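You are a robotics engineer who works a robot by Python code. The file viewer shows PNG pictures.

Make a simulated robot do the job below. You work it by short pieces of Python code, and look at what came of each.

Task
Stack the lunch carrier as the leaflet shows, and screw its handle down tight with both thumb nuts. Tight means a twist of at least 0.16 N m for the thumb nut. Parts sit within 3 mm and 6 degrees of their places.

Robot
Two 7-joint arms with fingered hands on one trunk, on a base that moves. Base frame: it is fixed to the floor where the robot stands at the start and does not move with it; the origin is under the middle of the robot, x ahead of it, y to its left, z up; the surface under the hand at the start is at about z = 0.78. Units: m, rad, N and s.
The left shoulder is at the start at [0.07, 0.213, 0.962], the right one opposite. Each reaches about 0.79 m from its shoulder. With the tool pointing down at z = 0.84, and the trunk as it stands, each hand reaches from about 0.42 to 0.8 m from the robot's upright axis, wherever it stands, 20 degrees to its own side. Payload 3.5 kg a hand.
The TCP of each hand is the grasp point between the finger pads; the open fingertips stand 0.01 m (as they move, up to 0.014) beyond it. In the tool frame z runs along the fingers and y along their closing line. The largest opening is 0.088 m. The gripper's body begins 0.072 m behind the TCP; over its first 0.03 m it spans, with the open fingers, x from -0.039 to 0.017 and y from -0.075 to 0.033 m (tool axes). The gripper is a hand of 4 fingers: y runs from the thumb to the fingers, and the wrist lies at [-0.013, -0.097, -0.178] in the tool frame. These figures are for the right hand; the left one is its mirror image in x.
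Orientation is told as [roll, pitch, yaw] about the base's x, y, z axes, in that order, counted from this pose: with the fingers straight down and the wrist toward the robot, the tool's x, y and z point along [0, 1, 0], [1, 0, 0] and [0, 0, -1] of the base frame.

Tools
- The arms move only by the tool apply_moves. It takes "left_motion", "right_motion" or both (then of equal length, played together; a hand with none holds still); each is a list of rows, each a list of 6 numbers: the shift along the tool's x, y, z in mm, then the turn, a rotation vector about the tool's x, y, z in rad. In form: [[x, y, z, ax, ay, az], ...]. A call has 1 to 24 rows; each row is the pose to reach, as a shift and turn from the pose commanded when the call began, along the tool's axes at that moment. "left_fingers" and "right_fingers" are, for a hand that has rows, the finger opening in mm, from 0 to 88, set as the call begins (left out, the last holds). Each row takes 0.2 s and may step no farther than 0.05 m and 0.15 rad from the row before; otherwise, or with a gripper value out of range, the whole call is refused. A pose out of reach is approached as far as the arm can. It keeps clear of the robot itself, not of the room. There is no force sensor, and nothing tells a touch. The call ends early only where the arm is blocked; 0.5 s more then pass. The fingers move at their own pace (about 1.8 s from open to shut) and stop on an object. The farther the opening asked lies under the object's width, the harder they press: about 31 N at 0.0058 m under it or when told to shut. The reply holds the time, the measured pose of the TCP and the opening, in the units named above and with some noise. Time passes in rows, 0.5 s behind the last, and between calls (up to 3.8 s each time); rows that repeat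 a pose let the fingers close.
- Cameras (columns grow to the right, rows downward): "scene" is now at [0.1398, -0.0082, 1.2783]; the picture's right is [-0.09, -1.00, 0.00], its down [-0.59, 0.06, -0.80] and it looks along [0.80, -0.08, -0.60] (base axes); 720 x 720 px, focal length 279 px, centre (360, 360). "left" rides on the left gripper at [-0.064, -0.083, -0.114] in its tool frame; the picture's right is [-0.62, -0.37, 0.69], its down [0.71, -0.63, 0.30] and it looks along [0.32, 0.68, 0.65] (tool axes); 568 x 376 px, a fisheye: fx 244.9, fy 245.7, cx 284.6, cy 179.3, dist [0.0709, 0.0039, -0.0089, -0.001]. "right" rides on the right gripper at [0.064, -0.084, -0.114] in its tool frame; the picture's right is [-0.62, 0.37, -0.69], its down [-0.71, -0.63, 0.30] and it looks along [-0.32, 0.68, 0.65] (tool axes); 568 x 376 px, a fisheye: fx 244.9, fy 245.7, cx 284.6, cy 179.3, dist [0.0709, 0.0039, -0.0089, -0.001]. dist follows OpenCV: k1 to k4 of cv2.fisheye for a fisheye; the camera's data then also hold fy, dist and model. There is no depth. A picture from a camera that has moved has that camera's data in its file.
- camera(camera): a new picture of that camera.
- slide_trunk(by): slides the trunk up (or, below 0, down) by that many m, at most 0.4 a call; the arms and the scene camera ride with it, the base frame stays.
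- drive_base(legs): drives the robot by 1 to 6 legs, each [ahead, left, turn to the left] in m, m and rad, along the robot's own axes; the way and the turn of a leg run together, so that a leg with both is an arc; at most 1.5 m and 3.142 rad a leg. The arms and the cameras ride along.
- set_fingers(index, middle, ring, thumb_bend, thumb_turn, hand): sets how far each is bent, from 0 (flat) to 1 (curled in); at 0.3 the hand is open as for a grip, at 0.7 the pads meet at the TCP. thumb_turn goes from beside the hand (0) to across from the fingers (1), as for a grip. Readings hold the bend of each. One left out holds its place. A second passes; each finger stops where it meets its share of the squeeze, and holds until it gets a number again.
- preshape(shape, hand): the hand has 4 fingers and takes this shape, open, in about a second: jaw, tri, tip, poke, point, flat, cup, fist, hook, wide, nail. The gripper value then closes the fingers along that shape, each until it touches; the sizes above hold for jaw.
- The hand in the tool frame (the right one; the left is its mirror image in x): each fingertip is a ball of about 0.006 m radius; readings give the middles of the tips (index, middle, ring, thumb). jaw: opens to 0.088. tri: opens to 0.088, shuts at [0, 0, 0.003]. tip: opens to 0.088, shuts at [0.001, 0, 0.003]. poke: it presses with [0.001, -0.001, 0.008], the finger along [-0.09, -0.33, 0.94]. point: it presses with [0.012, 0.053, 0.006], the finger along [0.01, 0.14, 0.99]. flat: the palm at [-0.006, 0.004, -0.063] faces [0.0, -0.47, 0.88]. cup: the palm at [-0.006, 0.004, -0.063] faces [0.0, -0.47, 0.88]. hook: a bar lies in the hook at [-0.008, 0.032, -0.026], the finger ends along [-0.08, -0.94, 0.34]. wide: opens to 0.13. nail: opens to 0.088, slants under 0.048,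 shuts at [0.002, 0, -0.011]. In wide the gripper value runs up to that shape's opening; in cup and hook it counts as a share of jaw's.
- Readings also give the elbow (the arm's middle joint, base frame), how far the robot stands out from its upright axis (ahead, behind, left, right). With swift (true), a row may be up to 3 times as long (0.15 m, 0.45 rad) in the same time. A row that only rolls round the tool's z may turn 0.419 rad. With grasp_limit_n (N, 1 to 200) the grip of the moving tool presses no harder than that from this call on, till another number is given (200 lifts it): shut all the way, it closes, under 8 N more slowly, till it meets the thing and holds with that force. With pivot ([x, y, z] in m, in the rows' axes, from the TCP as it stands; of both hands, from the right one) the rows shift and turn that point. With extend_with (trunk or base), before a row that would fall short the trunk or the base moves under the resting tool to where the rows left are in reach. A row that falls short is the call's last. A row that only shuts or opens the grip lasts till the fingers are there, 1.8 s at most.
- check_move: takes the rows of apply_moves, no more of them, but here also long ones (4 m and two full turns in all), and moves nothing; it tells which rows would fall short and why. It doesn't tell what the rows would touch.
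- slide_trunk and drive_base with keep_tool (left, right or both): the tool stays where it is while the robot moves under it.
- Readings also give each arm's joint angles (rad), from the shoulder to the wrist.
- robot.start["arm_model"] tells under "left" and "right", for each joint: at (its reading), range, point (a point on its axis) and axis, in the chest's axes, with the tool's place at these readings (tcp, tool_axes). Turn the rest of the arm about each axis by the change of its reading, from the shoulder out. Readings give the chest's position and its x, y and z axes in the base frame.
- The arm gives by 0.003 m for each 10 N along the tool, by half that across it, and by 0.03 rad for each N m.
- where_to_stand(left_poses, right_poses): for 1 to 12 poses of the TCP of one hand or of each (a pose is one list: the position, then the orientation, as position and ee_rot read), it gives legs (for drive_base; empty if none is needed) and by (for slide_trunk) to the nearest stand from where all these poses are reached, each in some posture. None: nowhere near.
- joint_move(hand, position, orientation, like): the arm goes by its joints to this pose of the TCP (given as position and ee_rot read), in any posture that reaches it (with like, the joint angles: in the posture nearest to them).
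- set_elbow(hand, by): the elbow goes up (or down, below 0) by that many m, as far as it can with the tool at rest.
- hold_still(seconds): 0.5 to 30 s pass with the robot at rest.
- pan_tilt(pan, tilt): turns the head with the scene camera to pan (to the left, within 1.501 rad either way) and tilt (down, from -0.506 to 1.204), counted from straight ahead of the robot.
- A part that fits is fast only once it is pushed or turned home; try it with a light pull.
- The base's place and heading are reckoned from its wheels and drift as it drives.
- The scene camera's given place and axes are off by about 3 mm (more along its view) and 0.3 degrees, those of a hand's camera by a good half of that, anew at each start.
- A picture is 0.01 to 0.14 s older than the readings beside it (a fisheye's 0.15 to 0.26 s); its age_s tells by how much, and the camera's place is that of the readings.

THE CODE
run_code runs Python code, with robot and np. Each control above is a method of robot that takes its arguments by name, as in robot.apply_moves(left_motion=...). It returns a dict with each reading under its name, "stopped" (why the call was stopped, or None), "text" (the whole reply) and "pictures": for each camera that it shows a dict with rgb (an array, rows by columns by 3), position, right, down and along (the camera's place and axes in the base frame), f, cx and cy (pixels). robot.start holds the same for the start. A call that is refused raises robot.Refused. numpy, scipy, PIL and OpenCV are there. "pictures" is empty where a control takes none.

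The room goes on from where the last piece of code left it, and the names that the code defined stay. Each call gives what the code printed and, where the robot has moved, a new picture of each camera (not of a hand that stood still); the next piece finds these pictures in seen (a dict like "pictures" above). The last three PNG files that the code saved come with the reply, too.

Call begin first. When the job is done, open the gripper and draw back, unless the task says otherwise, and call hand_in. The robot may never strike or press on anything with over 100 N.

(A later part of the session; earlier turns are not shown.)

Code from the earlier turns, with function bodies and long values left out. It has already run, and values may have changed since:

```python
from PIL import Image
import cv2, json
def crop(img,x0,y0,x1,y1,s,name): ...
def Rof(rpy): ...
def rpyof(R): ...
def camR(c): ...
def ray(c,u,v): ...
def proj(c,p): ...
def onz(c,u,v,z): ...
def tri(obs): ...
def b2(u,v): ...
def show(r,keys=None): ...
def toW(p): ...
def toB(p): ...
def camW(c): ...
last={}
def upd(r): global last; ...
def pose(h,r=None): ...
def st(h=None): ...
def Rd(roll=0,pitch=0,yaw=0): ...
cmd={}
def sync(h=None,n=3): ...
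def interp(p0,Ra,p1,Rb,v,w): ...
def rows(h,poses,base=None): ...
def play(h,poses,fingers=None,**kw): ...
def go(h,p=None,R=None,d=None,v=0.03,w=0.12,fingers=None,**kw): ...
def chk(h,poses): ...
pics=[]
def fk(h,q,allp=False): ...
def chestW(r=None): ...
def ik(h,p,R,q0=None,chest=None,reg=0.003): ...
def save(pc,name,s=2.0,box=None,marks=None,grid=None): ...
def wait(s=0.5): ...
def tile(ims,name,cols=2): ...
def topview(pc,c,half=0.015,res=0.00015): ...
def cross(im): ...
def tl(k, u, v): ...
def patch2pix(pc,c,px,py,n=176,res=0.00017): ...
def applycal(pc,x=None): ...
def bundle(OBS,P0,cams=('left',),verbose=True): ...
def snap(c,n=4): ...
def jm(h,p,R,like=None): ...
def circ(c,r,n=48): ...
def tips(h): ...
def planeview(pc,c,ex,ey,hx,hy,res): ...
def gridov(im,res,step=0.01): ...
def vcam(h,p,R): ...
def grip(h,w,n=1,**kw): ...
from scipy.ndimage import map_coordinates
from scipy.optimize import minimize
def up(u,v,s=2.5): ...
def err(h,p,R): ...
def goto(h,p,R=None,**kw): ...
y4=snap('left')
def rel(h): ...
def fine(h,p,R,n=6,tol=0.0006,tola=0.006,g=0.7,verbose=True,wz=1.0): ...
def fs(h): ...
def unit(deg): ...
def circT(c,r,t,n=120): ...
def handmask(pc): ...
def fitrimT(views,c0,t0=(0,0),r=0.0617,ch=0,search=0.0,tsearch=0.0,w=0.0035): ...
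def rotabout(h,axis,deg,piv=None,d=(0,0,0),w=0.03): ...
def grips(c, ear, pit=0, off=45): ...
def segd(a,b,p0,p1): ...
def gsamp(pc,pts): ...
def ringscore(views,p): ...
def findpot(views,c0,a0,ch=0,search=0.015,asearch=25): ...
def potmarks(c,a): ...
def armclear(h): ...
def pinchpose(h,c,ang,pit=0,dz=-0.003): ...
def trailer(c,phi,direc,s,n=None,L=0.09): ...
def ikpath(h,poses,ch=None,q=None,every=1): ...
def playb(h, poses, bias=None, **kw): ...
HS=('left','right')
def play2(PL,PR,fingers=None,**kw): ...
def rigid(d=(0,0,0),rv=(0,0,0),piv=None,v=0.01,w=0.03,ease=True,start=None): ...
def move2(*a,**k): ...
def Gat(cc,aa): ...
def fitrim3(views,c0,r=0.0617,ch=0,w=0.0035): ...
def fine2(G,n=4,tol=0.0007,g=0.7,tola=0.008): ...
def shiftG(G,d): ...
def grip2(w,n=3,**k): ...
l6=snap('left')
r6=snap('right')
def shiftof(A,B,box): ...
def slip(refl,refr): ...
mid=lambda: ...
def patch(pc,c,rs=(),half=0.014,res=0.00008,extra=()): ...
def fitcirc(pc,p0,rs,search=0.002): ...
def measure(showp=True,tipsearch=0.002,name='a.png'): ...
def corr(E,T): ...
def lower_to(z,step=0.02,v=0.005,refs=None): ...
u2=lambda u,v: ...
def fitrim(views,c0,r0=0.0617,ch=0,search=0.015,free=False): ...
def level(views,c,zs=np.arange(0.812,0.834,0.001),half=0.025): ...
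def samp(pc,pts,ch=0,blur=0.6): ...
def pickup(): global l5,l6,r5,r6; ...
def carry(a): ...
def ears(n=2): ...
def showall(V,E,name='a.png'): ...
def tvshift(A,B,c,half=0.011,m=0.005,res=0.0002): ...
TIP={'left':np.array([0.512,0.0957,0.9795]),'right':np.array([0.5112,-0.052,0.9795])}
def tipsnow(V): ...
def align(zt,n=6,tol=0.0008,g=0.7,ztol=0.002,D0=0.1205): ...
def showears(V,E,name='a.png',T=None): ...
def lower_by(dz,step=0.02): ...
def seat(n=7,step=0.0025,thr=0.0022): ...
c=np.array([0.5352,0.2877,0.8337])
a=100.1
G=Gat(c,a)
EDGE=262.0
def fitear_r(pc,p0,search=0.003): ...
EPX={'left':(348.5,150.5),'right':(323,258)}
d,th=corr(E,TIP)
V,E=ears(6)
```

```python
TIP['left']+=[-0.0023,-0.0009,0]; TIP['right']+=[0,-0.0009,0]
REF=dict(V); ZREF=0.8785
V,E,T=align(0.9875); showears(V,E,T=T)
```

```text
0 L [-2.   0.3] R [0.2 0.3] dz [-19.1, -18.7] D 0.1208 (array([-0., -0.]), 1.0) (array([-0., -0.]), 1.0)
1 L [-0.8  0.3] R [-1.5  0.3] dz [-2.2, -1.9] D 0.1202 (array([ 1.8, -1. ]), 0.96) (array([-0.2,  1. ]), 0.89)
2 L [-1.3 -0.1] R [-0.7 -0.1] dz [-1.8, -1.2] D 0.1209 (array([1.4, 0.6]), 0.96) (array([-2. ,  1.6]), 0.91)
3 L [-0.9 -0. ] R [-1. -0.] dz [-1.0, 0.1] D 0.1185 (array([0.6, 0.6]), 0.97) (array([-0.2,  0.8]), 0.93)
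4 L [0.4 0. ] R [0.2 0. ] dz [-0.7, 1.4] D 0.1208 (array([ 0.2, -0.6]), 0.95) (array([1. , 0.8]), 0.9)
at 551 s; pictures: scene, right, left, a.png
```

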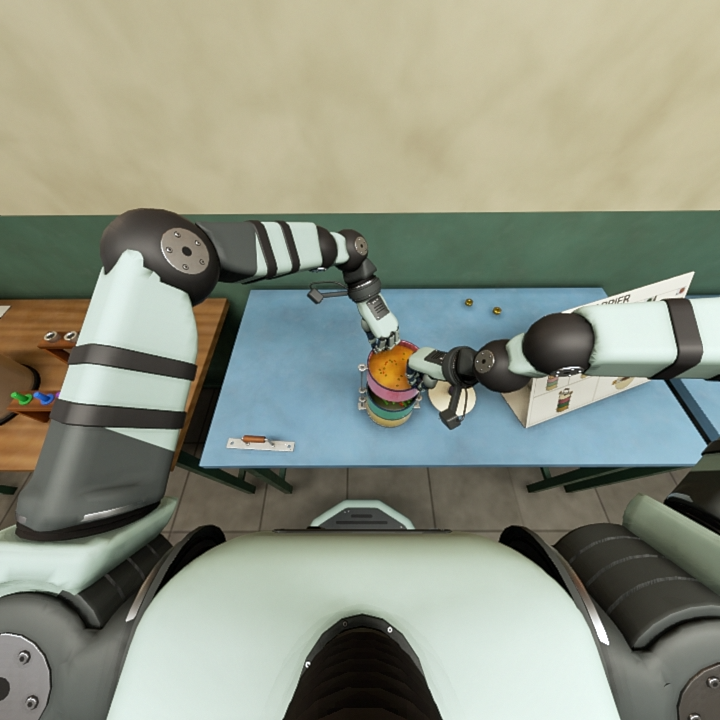

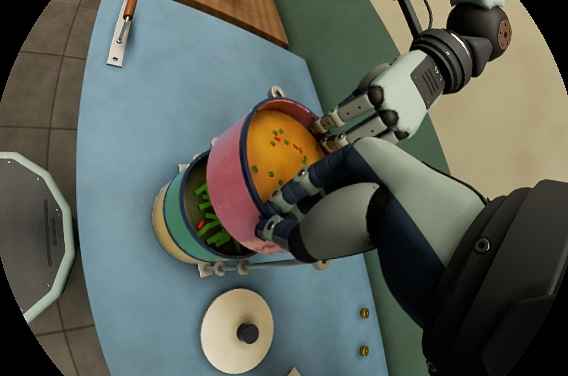

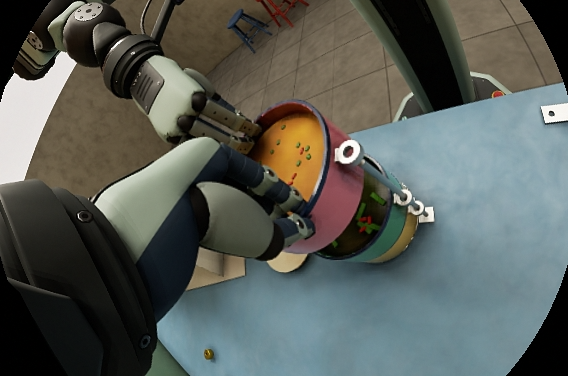

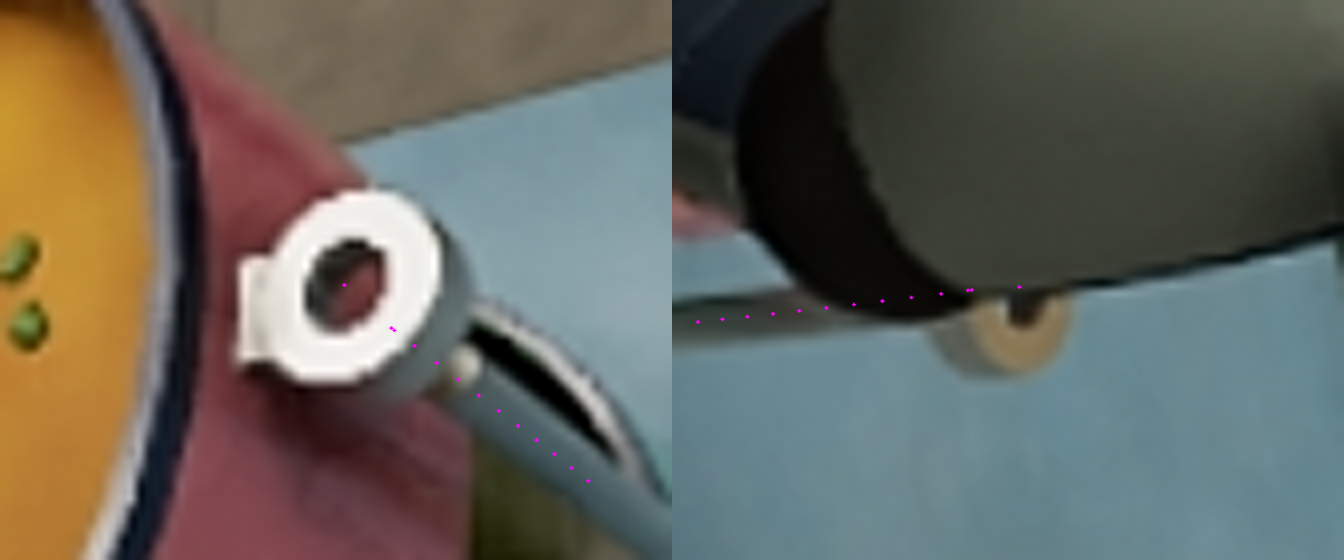

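```python
move2(d=[0.0002,0,-0.007],v=0.002); wait(); V,E=ears(3); T=tipsnow(V); print(E,T); showears(V,E,'a.png',T); slip(l6,r6)
```

```text
{'left': array([0.5106, 0.0942, 0.9804]), 'right': array([ 0.5108, -0.0522,  0.9802])} {'left': array([0.5109, 0.0938, 0.9795]), 'leftq': (array([ 1.4, -0. ]), 0.92), 'right': array([ 0.5115, -0.0522,  0.9795]), 'rightq': (array([-0. ,  1.2]), 0.83)}
slip L ([-1.25, 0.5], 0.93) R ([0.0, 0.5], 0.98) dist 0.1198 dz 0.0018 clear 0.172 0.165 t 553.5
at 553 s; pictures: scene, right, left, a.png
```

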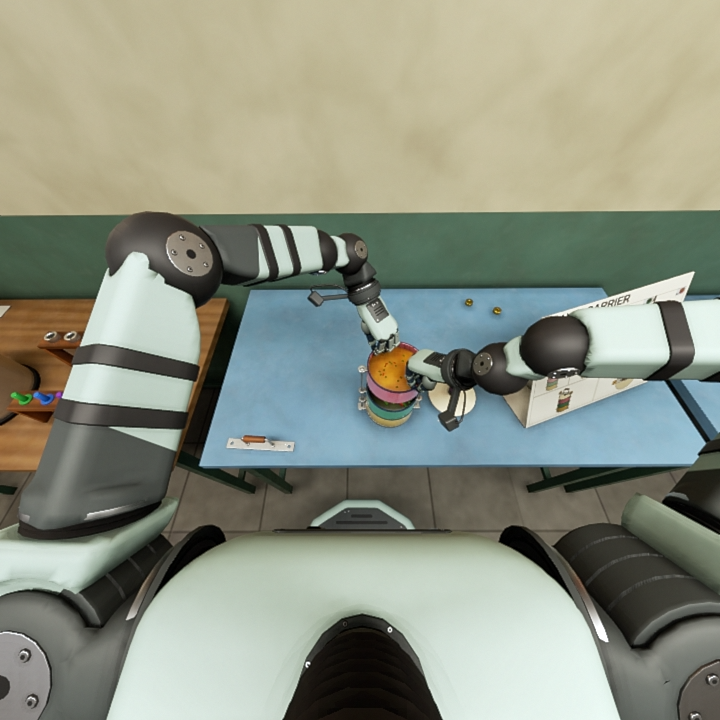

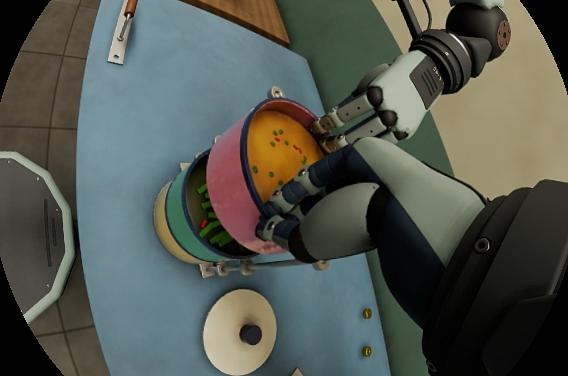

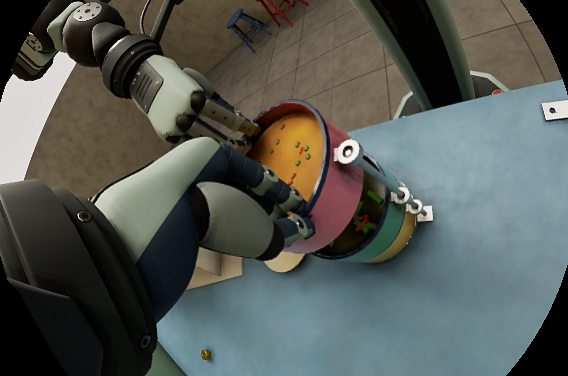

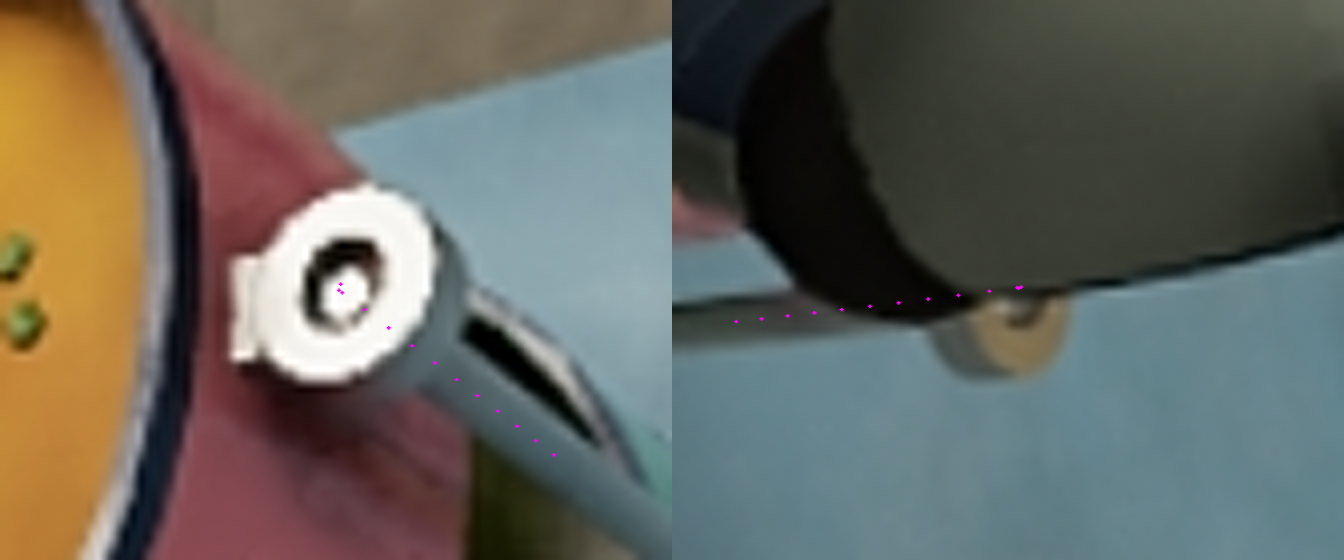

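```python
move2(d=[0,0,-0.008],v=0.003); wait(); 
refs=(snap('left'),snap('right')); slip(l6,r6)
if lower_by(mid()[2]-0.944):
    refs2=snap('left'); tabbox=(412,196,432,222); seat()
l=snap('left'); r=snap('right')
tile([save(l,None,3.2,box=(220,70,440,290)),save(r,None,3.2,box=(150,70,370,300))],'a.png')
```

```text
slip L ([-1.25, -0.25], 0.92) R ([0.5, 0.5], 0.98) dist 0.1198 dz 0.0012 clear 0.166 0.159 t 555.0
[[0.5546, 0.0619, 0.9616], [0.4621, -0.017, 0.9596]] slip L ([0.0, 0.25], 0.82) R ([0.25, 0.0], 1.0) dist 0.1216 dz 0.002 clear 0.153 0.144 t 556.5
[[0.5554, 0.0631, 0.9437], [0.4638, -0.0167, 0.9436]] slip L ([-0.25, -0.25], 0.9) R ([0.0, 0.0], 1.0) dist 0.1215 dz 0.0001 clear 0.14 0.131 t 558.1
[0.9408, 0.9402] push mm -0.6 tabpx ([-1.0, -0.5], 0.99) slip L ([0.0, 0.0], 0.91) R ([0.0, 0.0], 1.0) dist 0.1199 dz 0.0006 clear 0.138 0.129 t 559.2
[0.9394, 0.9382] push mm 0.2 tabpx ([-1.25, -1.0], 0.99) slip L ([0.0, -0.25], 0.91) R ([0.0, 0.0], 1.0) dist 0.1196 dz 0.0012 clear 0.136 0.128 t 560.4
[0.9368, 0.9356] push mm 0.0 tabpx ([-1.75, -2.0], 0.98) slip L ([0.0, -0.25], 0.9) R ([0.0, 0.0], 1.0) dist 0.1204 dz 0.0012 clear 0.136 0.126 t 561.5
[0.9352, 0.9348] push mm 1.4 tabpx ([-2.0, -2.25], 0.99) slip L ([0.5, 0.25], 0.9) R ([-1.0, 0.0], 0.99) dist 0.1205 dz 0.0004 clear 0.134 0.125 t 562.7
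[0.935, 0.9335] push mm 3.1 tabpx ([-2.0, -2.5], 0.98) slip L ([0.5, 0.25], 0.89) R ([-0.75, 0.0], 0.99) dist 0.1203 dz 0.0015 clear 0.134 0.125 t 563.8
at 564 s; pictures: scene, right, left, a.png
```

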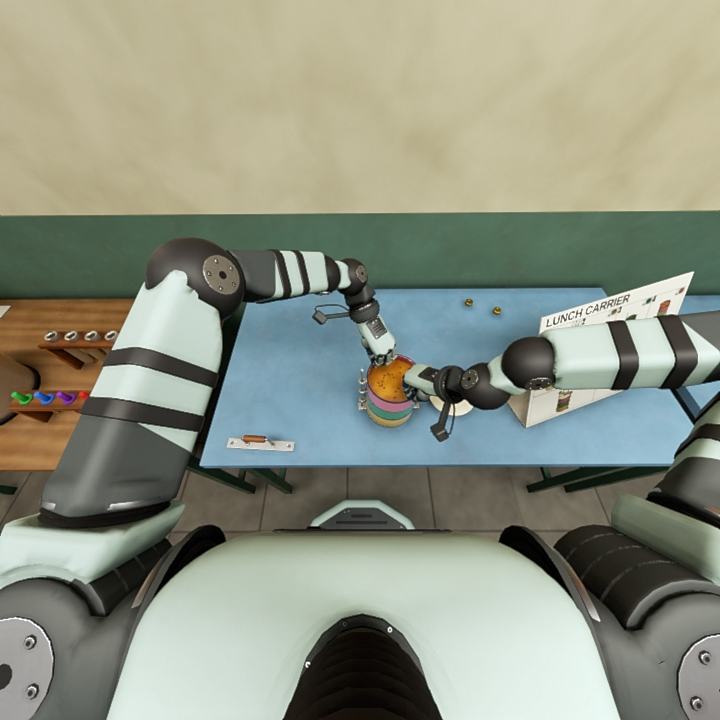

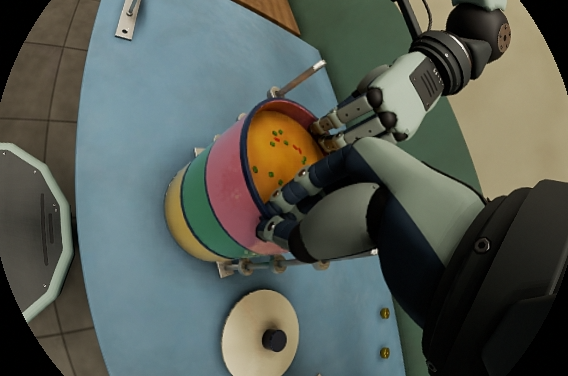

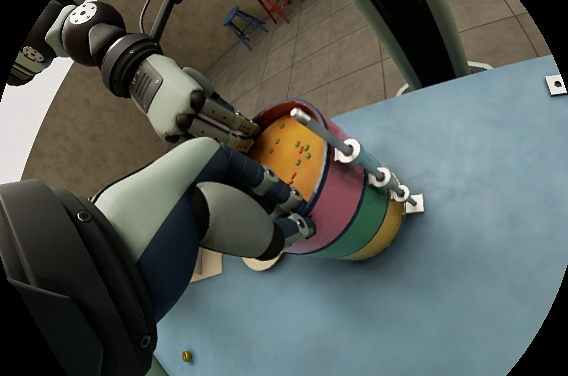

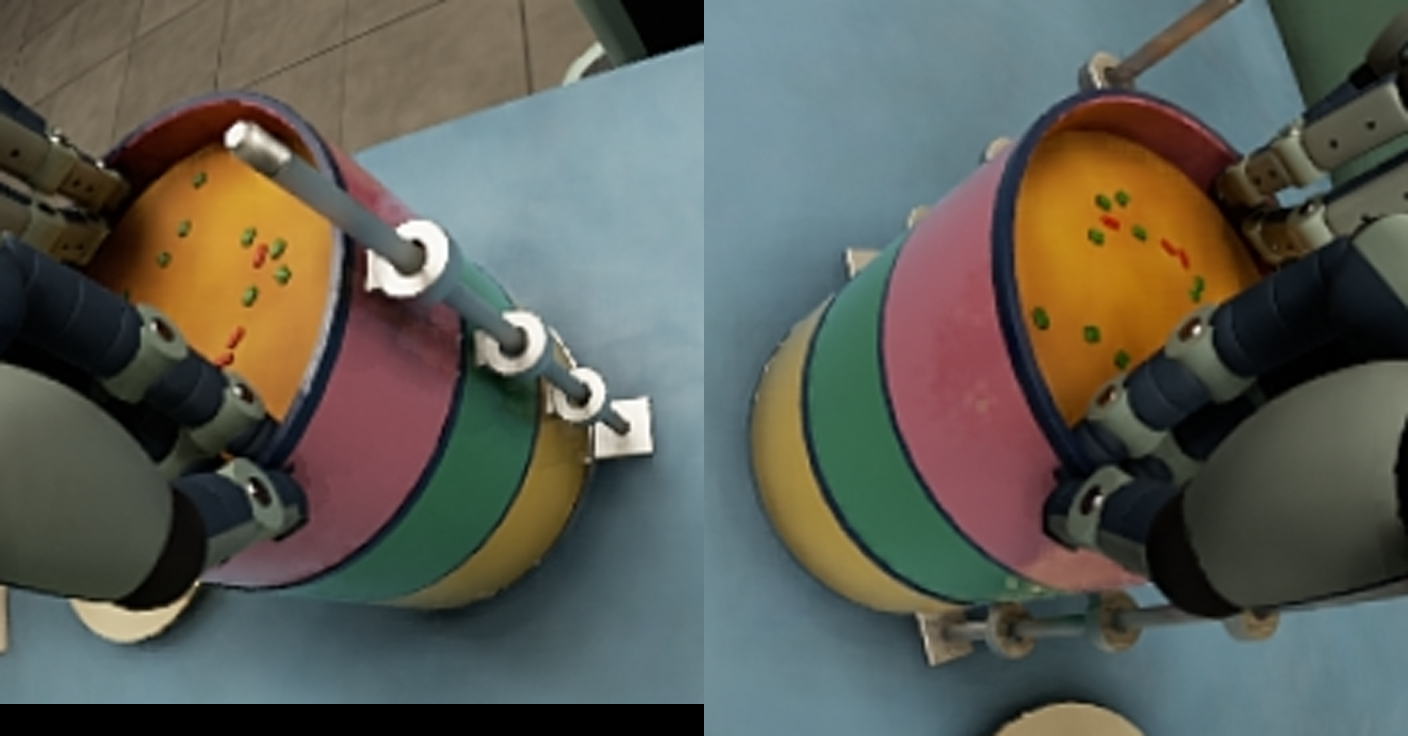

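```python
move2(d=[0,0,0.0015]); grip2(18); wait()
move2(d=[0,0,0.03],v=0.006); move2(d=[0,0,0.07],v=0.02); wait()
lA=snap('left'); rA=snap('right')
go('left',[0.58,0.17,1.05],Rd(0,0,-100))
go('right',[0.52,-0.14,1.04],Rd(0,0,25)); upd(robot.preshape(shape='tri',hand='right')); grip('right',50); wait(); r1=snap('right')
go('right',[0.541,-0.153,0.88],Rd(0,0,20),v=0.02); wait(); r2=snap('right'); st('right'); print(armclear('right')); fs('right')
k=[fitcirc(v,np.array([0.541,-0.153,0.812]),[0.0135],0.005) for v in (r1,r2)]; print(k)
tile([patch(r1,k[0],[0.0135],0.03,0.00012),patch(r2,k[1],[0.0135],0.03,0.00012)],'a.png')
Image.fromarray(gridov(planeview(snap('left'),np.array([0.541,-0.153,0.80]),[1,0,0],[0,0,-1],0.08,0.03,0.00015),0.00015)).save('b.png')
Image.fromarray(gridov(planeview(y4,np.array([0.5397,-0.1538,0.80]),[1,0,0],[0,0,-1],0.08,0.03,0.00015),0.00015)).save('b.png')
```

```text
right [ 0.5393 -0.1501  0.8805] rpy deg [ 0.11  0.   20.28] w 0.0487 q [1.976, 1.1, 0.693, 2.129, 0.449, 0.419, -1.161]
t 581.0 stopped None chest [0.0867 0.0926 1.1949]
0.142
w 0.0487 [0.47, 0.48, 0.95, 0.5, 1.0] [[6.9, 30.7, 2.8], [-7.1, 30.5, 3.5], [-21.4, -6.0, -46.3], [0.0, -30.6, 2.0]] z [ 0.5393 -0.1501  0.8805] (array([-1.7,  2.9,  0.5]), array([0.11, 0.04, 0.28]))
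[array([ 0.5408, -0.1536,  0.812 ]), array([ 0.5414, -0.155 ,  0.812 ])]
at 581 s; pictures: scene, right, left, a.png, b.png
```

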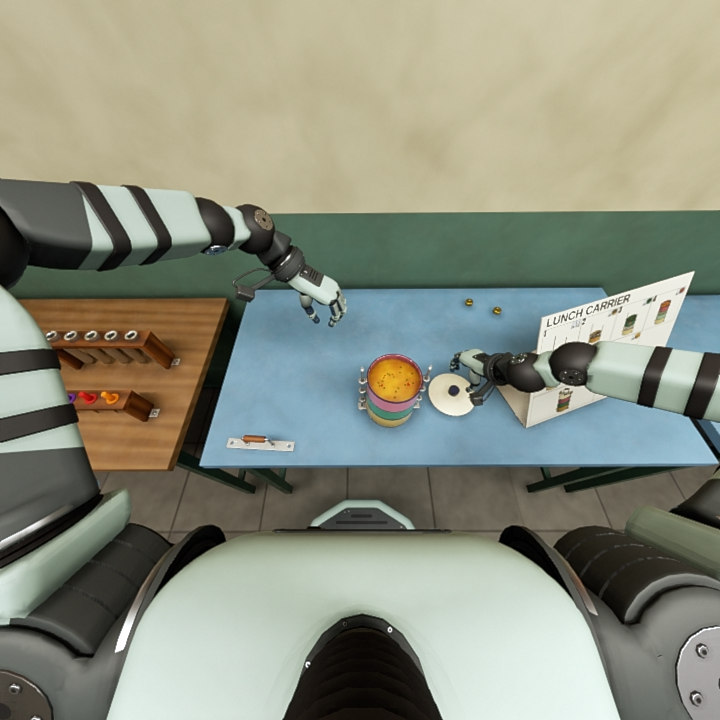

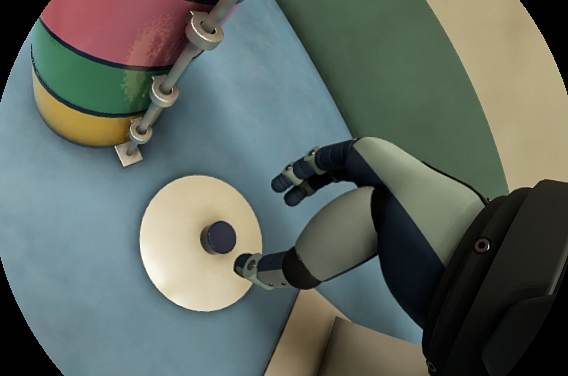

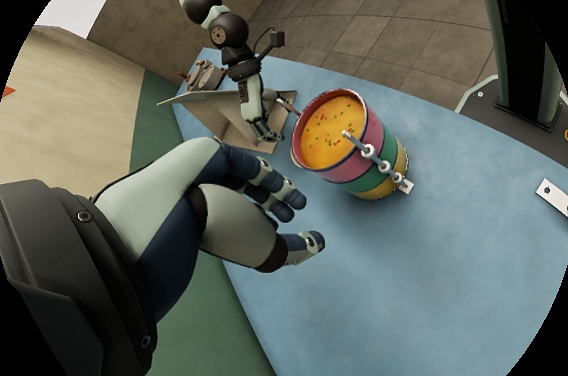

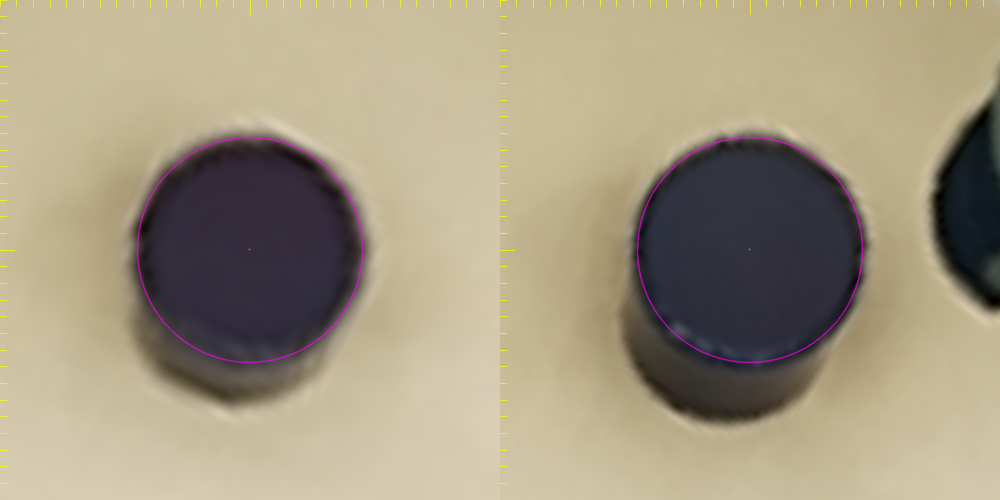

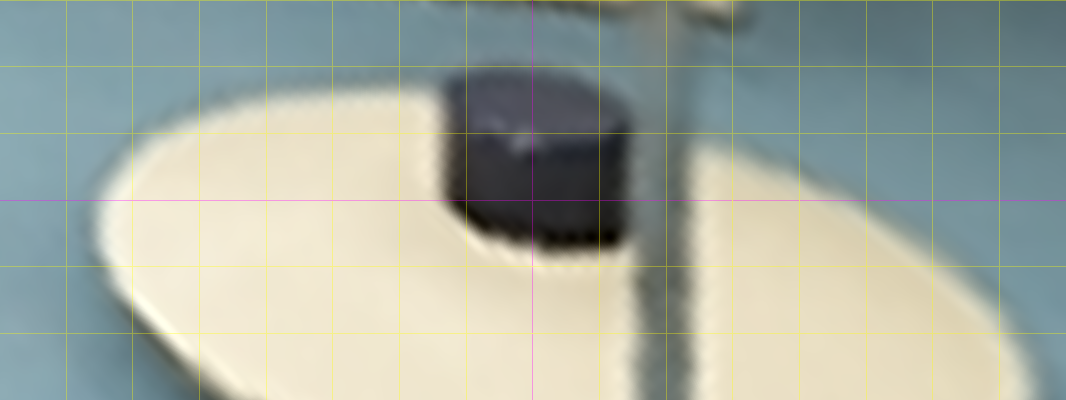

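```python
S0=[p for p in pics if p['name']=='scene'][0]
BL=onz(S0,499,432,0.781); BR=onz(S0,630,385,0.781); TL=np.array([0.586,-0.277,1.051]); TR=TL+BR-BL; print(BL,BR,TR,onz(S0,456,375,0.781))
uu,vv=np.meshgrid(np.linspace(0,1,30),np.linspace(0,1,20)); LEAF=BL+uu.reshape(-1,1)*(BR-BL)+vv.reshape(-1,1)*(TL-BL)
def leafd(J,idx=(2,3,4,5)):
    t=np.linspace(0,1,12)[:,None]; A=np.vstack([J[i]+(J[i+1]-J[i])*t for i in idx]); return round(np.linalg.norm(A[:,None]-LEAF[None],axis=2).min(),3)
def leafclear(h):
    cp,cR=chestW(); return leafd(fk(h,last[h+'_joint angles'],True)[2]@cR.T+cp)
print(leafclear('right'),toW(last['right_elbow']))
Rl=Rd(0,0,15); kp=np.array([0.5412,-0.1548,0.8085])
go('right',kp+[0,0,0.03],Rl,v=0.015); fine('right',kp+[0,0,0.03],Rl,n=2,tol=0.001); r2=snap('right'); k=fitcirc(r2,np.r_[kp[:2],0.812],[0.0135],0.003); print(k,leafclear('right'))
go('right',d=[0,0,-0.03],v=0.006); fine('right',kp,Rl,n=2,tol=0.0015,g=0.5)
grip('right',0,3,grasp_limit_n=22); wait(); fs('right'); r3=snap('right'); zl0=pose('right')[0][2]
go('right',d=[0,0,0.02],v=0.005); wait(); fs('right'); r4=snap('right')
tile([save(r3,None,3,box=(160,110,390,330)),save(r4,None,3,box=(160,110,390,330))],'a.png')
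```

```text
[ 0.4512 -0.3358  0.781 ] [ 0.593  -0.7453  0.781 ] [ 0.7278 -0.6865  1.051 ] [ 0.6276 -0.2706  0.781 ]
0.131 [ 0.3022 -0.3758  1.2335]
fine right 1 err mm [-0.55  0.06  0.3 ] deg [ 0.08  0.14 -0.07] bias mm [ 0.5 -1.2  0.5]
[ 0.5424 -0.1528  0.812 ] 0.129
fine right 1 err mm [-0.96 -0.48  0.  ] deg [ 0.08  0.14 -0.07] bias mm [-0.2 -0.9  0.8]
w 0.019 [0.62, 0.63, 1.0, 0.58, 1.0] [[7.2, 15.6, 3.1], [-5.9, 14.5, 3.7], [-21.3, -4.9, -53.6], [-0.5, -18.8, 1.8]] z [ 0.5419 -0.1541  0.8083] (array([ 1. ,  1.6, -1. ]), array([-0.08, -0.14,  0.07]))
w 0.019 [0.62, 0.63, 1.0, 0.58, 1.0] [[5.9, 14.9, 2.9], [-8.3, 14.0, 2.9], [-20.5, -2.5, -54.8], [-0.5, -18.8, 1.8]] z [ 0.5417 -0.1552  0.829 ] (array([ 0.7,  0.4, -0.3]), array([-0.08, -0.14,  0.07]))
at 590 s; pictures: scene, right, a.png
```

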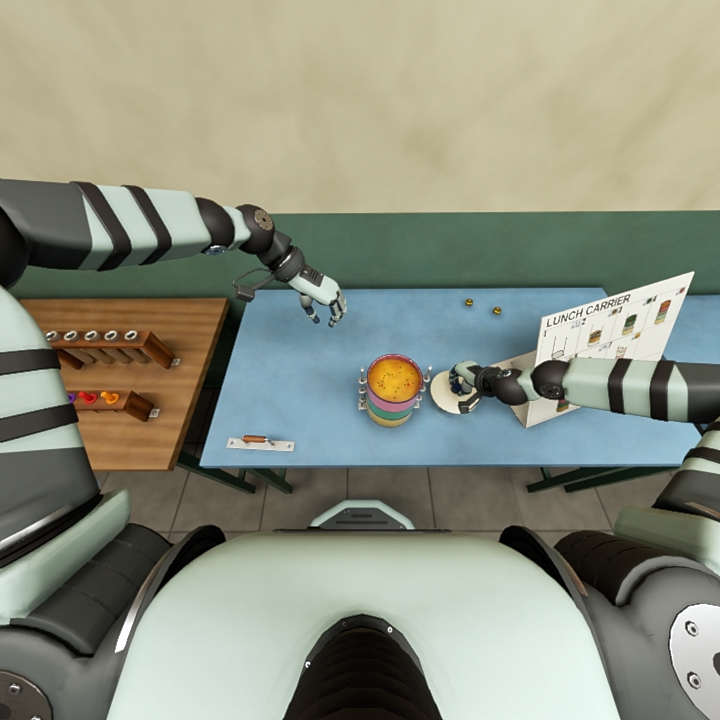

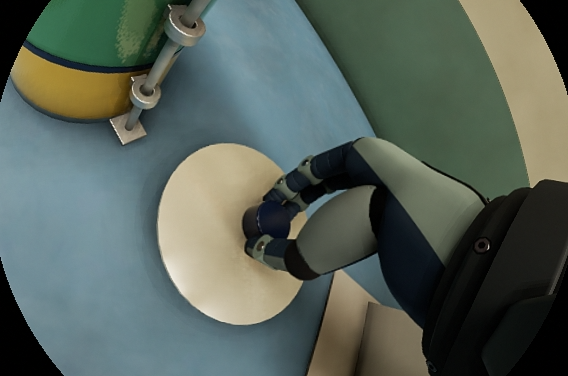

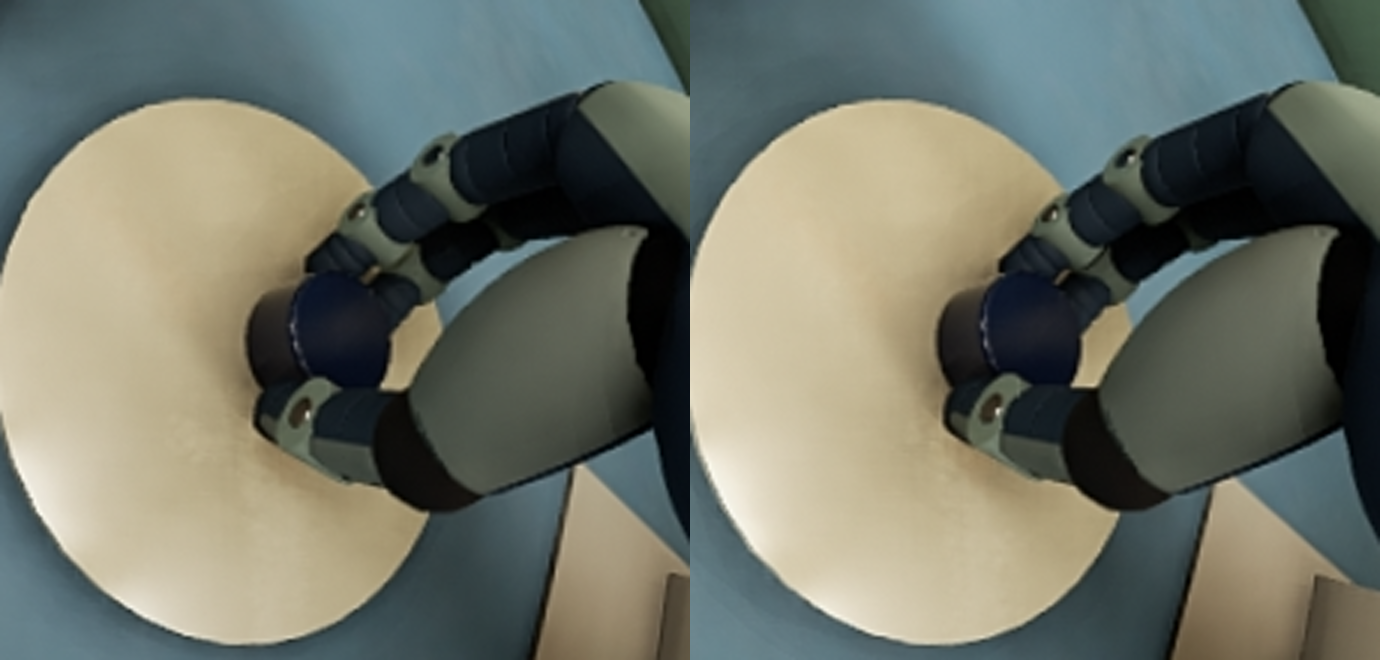

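```python
def fitedge(pc,c0,r0,free_r=True,search=0.003):
    def f(x): return -np.sqrt(gsamp(pc,circ([x[0],x[1],c0[2]],x[2],120))).mean()
    g=np.arange(-search,search+1e-9,0.0005)
    x0=min((np.array([c0[0]+a,c0[1]+b,r]) for a in g for b in g for r in (np.arange(r0-0.003,r0+0.0031,0.0005) if free_r else [r0])),key=f)
    k=3 if free_r else 2
    s=minimize(lambda y:f(np.r_[y,x0[k:]]),x0[:k],method='Nelder-Mead',options=dict(initial_simplex=np.vstack([x0[:k],x0[:k]+0.0003*np.eye(k)]),xatol=1e-5,fatol=1e-3))
    return np.r_[s.x,x0[k:]],s.fun
for z in (0.784,0.787,0.790): print(z,fitedge(r3,[0.5415,-0.154,z],0.063),fitedge(r1,[0.541,-0.154,z],0.063))
go('right',[0.541,-0.155,1.025],v=0.02)
print(chk('right',[(np.array([0.511,0.021,1.025]),Rl),(np.array([0.511,0.021,0.96]),Rl)])[:100])
go('right',[0.511,0.021,1.025],v=0.015); wait(); r5_=snap('right'); l5_=snap('left'); st()
pr=fitrim([r5_],[0.511,0.021,0.9375],ch=3,search=0.005); pl=fitrim([l5_],[0.511,0.021,0.9375],ch=3,search=0.005); print(pr,pl)
lz=pose('right')[0][2]-(zl0-0.787); e,_=fitedge(r5_,np.r_[pose('right')[0][:2],lz],0.063); print(e)
tile([save(r5_,None,3,box=(130,110,360,330),marks=[circ(pr[:3],0.0617),circ([e[0],e[1],lz],e[2])]),save(l5_,None,4,box=(240,30,410,200),marks=[circ(pl[:3],0.0617),circ([e[0],e[1],lz],e[2])])],'a.png')
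```

```text
0.784 (array([ 0.5407, -0.1561,  0.0647]), np.float64(-20.200414657592773)) (array([ 0.5416, -0.154 ,  0.0638]), np.float64(-24.304304122924805))
0.787 (array([ 0.5385, -0.1552,  0.0633]), np.float64(-20.200361251831055)) (array([ 0.5406, -0.1536,  0.0633]), np.float64(-24.304542541503906))
0.79 (array([ 0.5364, -0.1543,  0.0619]), np.float64(-20.200101852416992)) (array([ 0.5395, -0.1533,  0.0627]), np.float64(-24.30452537536621))
every row is in reach
right fingertips at the last pose, as now bent (base frame): [[0.721, 0.014, 0
left [0.5794 0.17   1.0508] rpy deg [  0.23  -0.06 -99.75] w 0.0182 q [2.314, 0.347, 0.506, 1.59, -0.084, -0.874, -1.546]
right [0.5103 0.0223 1.0251] rpy deg [-0.11 -0.11 15.07] w 0.018 q [2.314, 0.429, 1.049, 2.325, 0.99, 0.276, -0.005]
t 596.1 stopped None chest [0.0876 0.0935 1.1958]
[0.5087 0.0191 0.9375 0.0617] [0.5131 0.0238 0.9375 0.0617]
[0.5055 0.0231 0.0622]
at 596 s; pictures: scene, right, a.png
```

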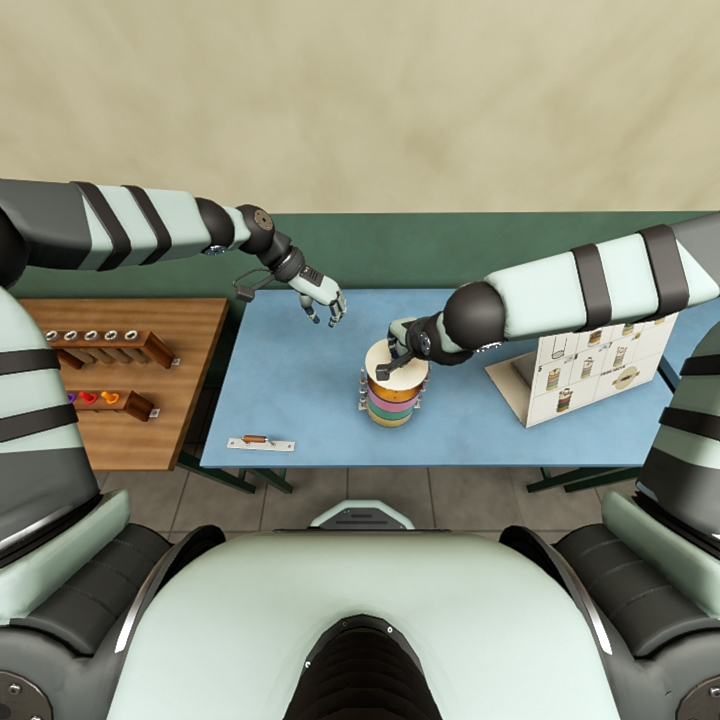

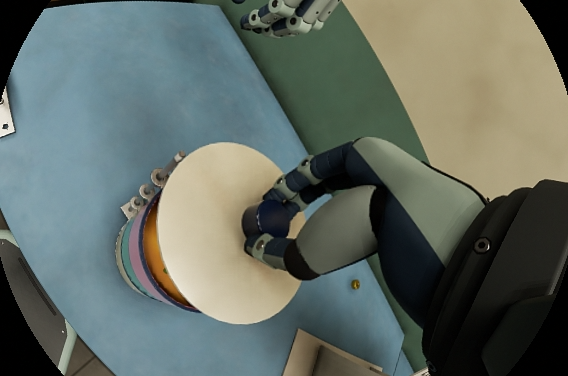

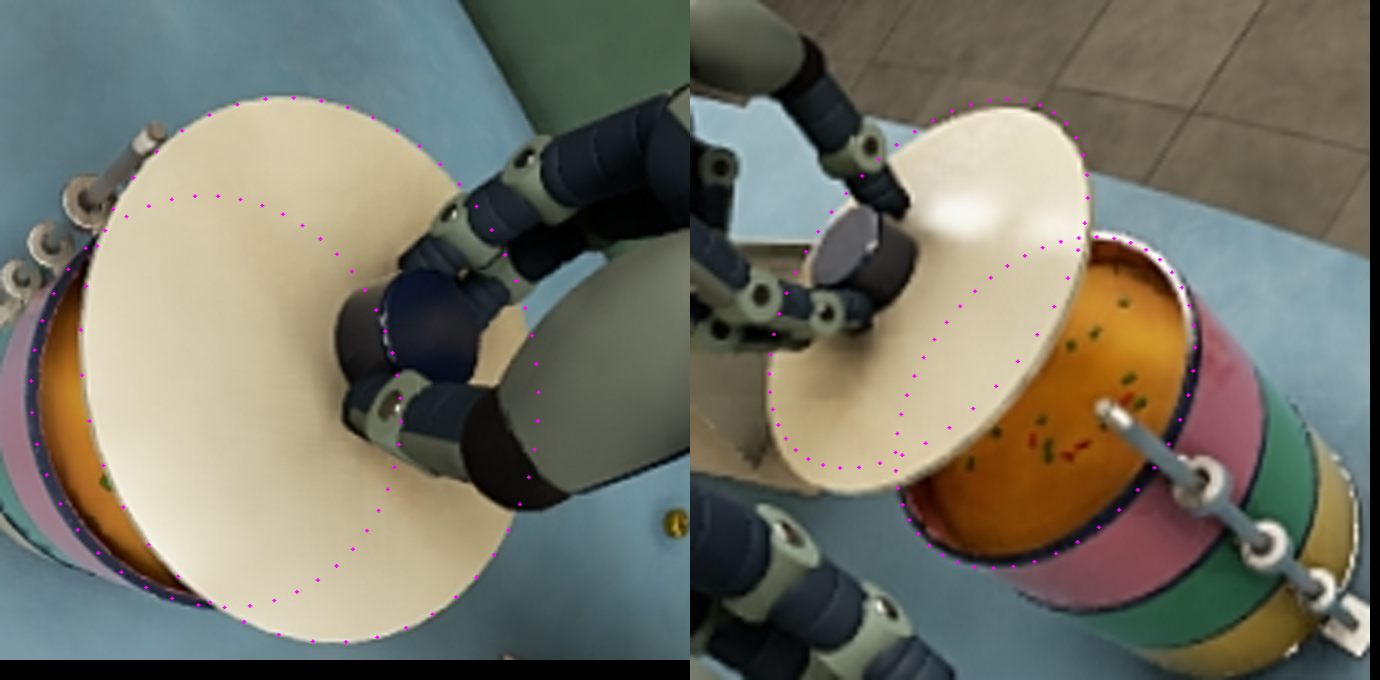

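```python
go('right',d=[0.0015,-0.002,0]); go('right',d=[0,0,-0.05],v=0.008); wait()
go('left',[0.60,0.15,0.985],Rd(0,-10,-115),v=0.02); wait()
def lidcheck():
    out={}; ims=[]
    for h,box,s in (('right',(130,120,330,335),3.4),('left',(240,50,440,265),3.4)):
        v=snap(h,6); zt=pose('right')[0][2]
        pr=fitrim([v],[0.511,0.021,0.9375],ch=3,search=0.006)
        best=None
        for dz in np.arange(-0.030,-0.016,0.001):
            d=np.r_[pose('right')[0][:2],zt-0.023]-v['position']; c0=v['position']+d/d[2]*(zt+dz-v['position'][2])
            e,f=fitedge(v,c0,0.0635,False,0.005)
            if best is None or f<best[0]: best=(f,np.r_[e[:2],zt+dz])
        print(h,'rim',pr[:3],'lid',best[1],'rim-lid mm',((pr[:3]-best[1])*1000).round(1))
        ims.append(save(v,None,s,box=box,marks=[circ(pr[:3],0.0617),circ(best[1],0.0635)]))
    tile(ims,'a.png')
lidcheck(); st()
```

```text
right rim [0.5084 0.0193 0.9375] lid [0.5093 0.0187 0.9541] rim-lid mm [ -0.8   0.6 -16.6]
left rim [0.5124 0.0225 0.9375] lid [0.5126 0.0233 0.9561] rim-lid mm [ -0.3  -0.9 -18.6]
left [0.5995 0.1493 0.9842] rpy deg [  -0.06  -10.14 -114.82] w 0.0182 q [1.957, 0.295, 0.579, 1.241, -0.265, -1.115, -1.698]
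right [0.5122 0.0188 0.9761] rpy deg [-0.11 -0.11 15.07] w 0.0175 q [2.18, 0.408, 0.984, 2.314, 0.956, 0.44, -0.033]
t 600.9 stopped None chest [0.0877 0.0949 1.1939]
at 601 s; pictures: scene, right, left, a.png
```

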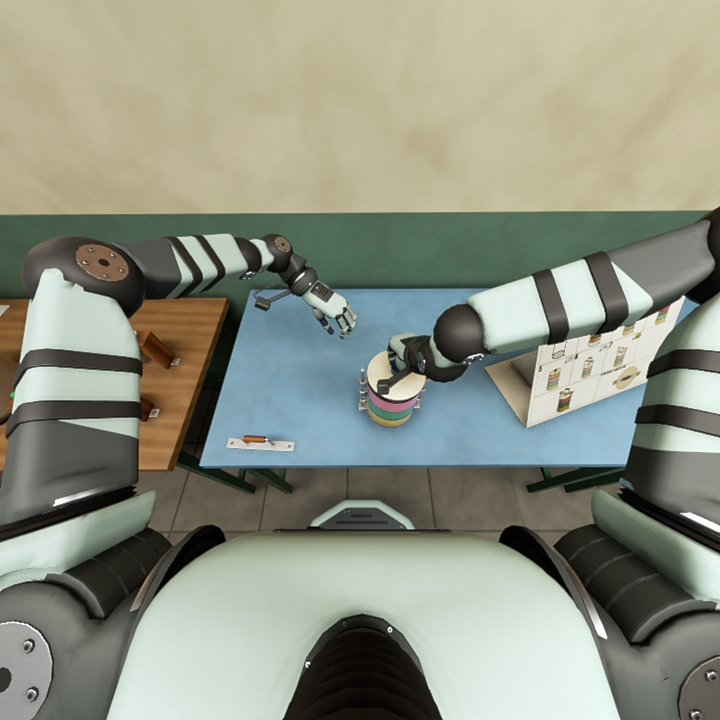

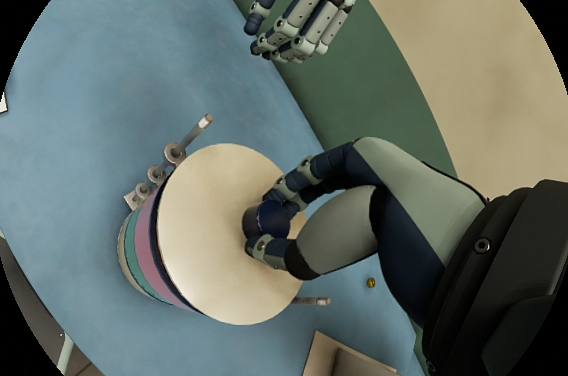

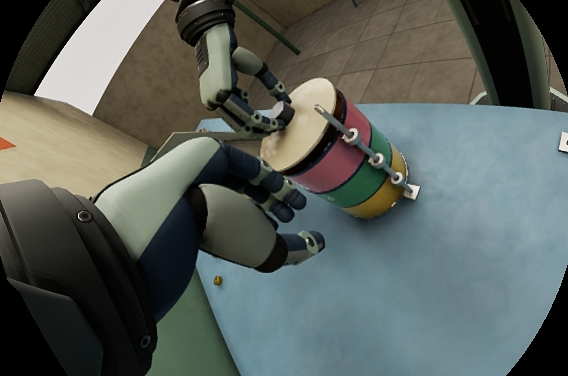

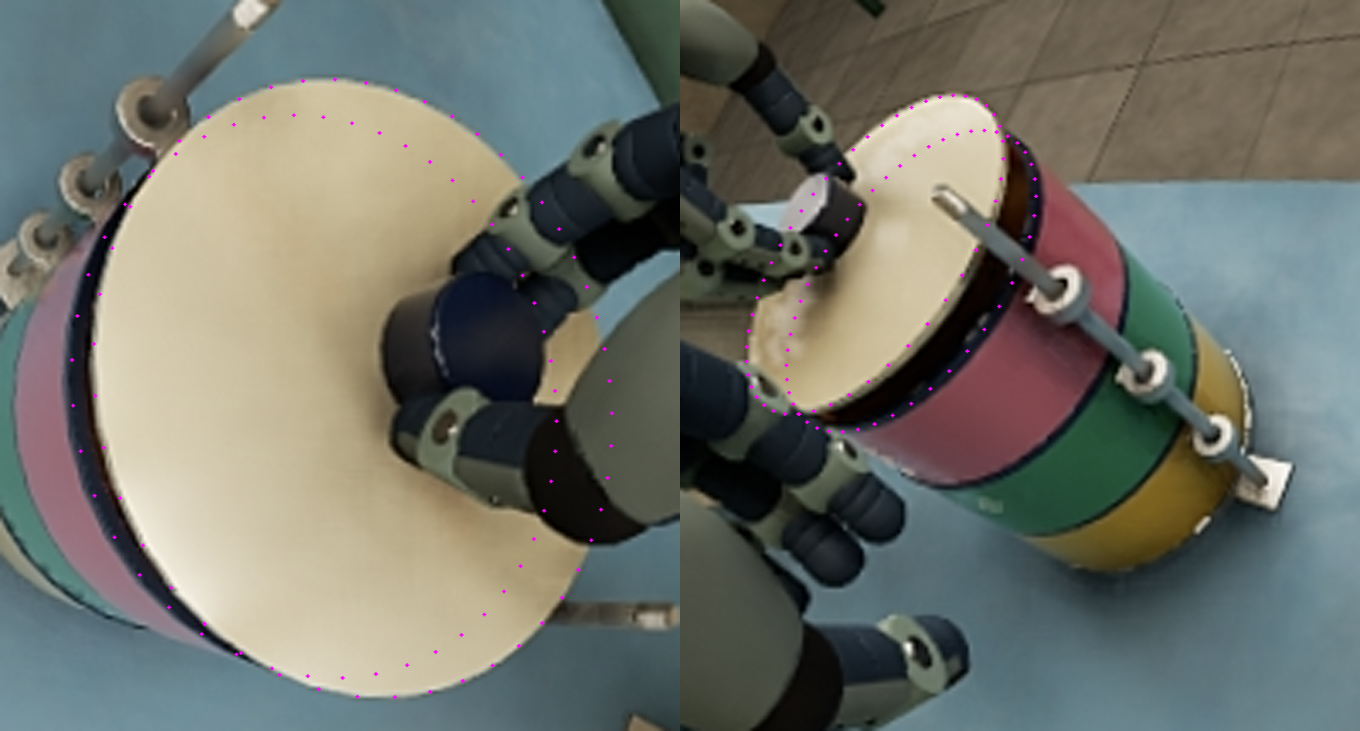

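```python
st('right'); st('left')
print(rel('right'))
```

```text
right [0.5122 0.0188 0.9761] rpy deg [-0.11 -0.11 15.07] w 0.0175 q [2.18, 0.408, 0.984, 2.314, 0.956, 0.44, -0.033]
t 600.9 stopped None chest [0.0877 0.0949 1.1939]
left [0.5995 0.1493 0.9842] rpy deg [  -0.06  -10.14 -114.82] w 0.0182 q [1.957, 0.295, 0.579, 1.241, -0.265, -1.115, -1.698]
t 600.9 stopped None chest [0.0877 0.0949 1.1939]
(array([-0.3, -0.2,  1.1]), array([-0.08, -0.14,  0.07]))
at 601 s; pictures: none, as the robot has not moved
```

```python
print(cmd['right'][0])
for i in range(7):
    go('right',d=(0,0,-0.0025)); 
    wait(0.5)
    print(i,cmd['right'][0].round(4),pose('right')[0].round(4),rel('right'),last['right_width'])
    if rel('right')[0][2]>2.8: break
a=snap('left',4); b=snap('right',4)
tile([save(a,None,3.4,box=(240,50,440,265)),save(b,None,3.4,box=(130,120,330,335))],'a.png')
```

```text
[0.5125 0.019  0.975 ]
0 [0.5125 0.019  0.9725] [0.5126 0.0206 0.9731] (array([0.1, 1.6, 0.6]), array([-0.08, -0.14,  0.18])) 0.0175
1 [0.5125 0.019  0.97  ] [0.5127 0.0205 0.9699] (array([ 0.2,  1.5, -0.1]), array([-0.08, -0.14,  0.18])) 0.0175
2 [0.5125 0.019  0.9675] [0.5137 0.0192 0.9677] (array([1.2, 0.2, 0.2]), array([-0.08, -0.14,  0.07])) 0.0175
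3 [0.5125 0.019  0.965 ] [0.5116 0.0186 0.9651] (array([-0.9, -0.4,  0.1]), array([-0.08, -0.14,  0.18])) 0.0175
4 [0.5125 0.019  0.9625] [0.5137 0.0203 0.9629] (array([1.2, 1.3, 0.4]), array([-0.07, -0.2 ,  0.07])) 0.0175
5 [0.5125 0.019  0.96  ] [0.5138 0.0203 0.9624] (array([1.3, 1.3, 2.4]), array([-0.08, -0.14,  0.01])) 0.0176
6 [0.5125 0.019  0.9575] [0.5136 0.0193 0.9613] (array([1.1, 0.3, 3.8]), array([-0.04, -0.31, -0.05])) 0.018
at 608 s; pictures: scene, right, a.png
```

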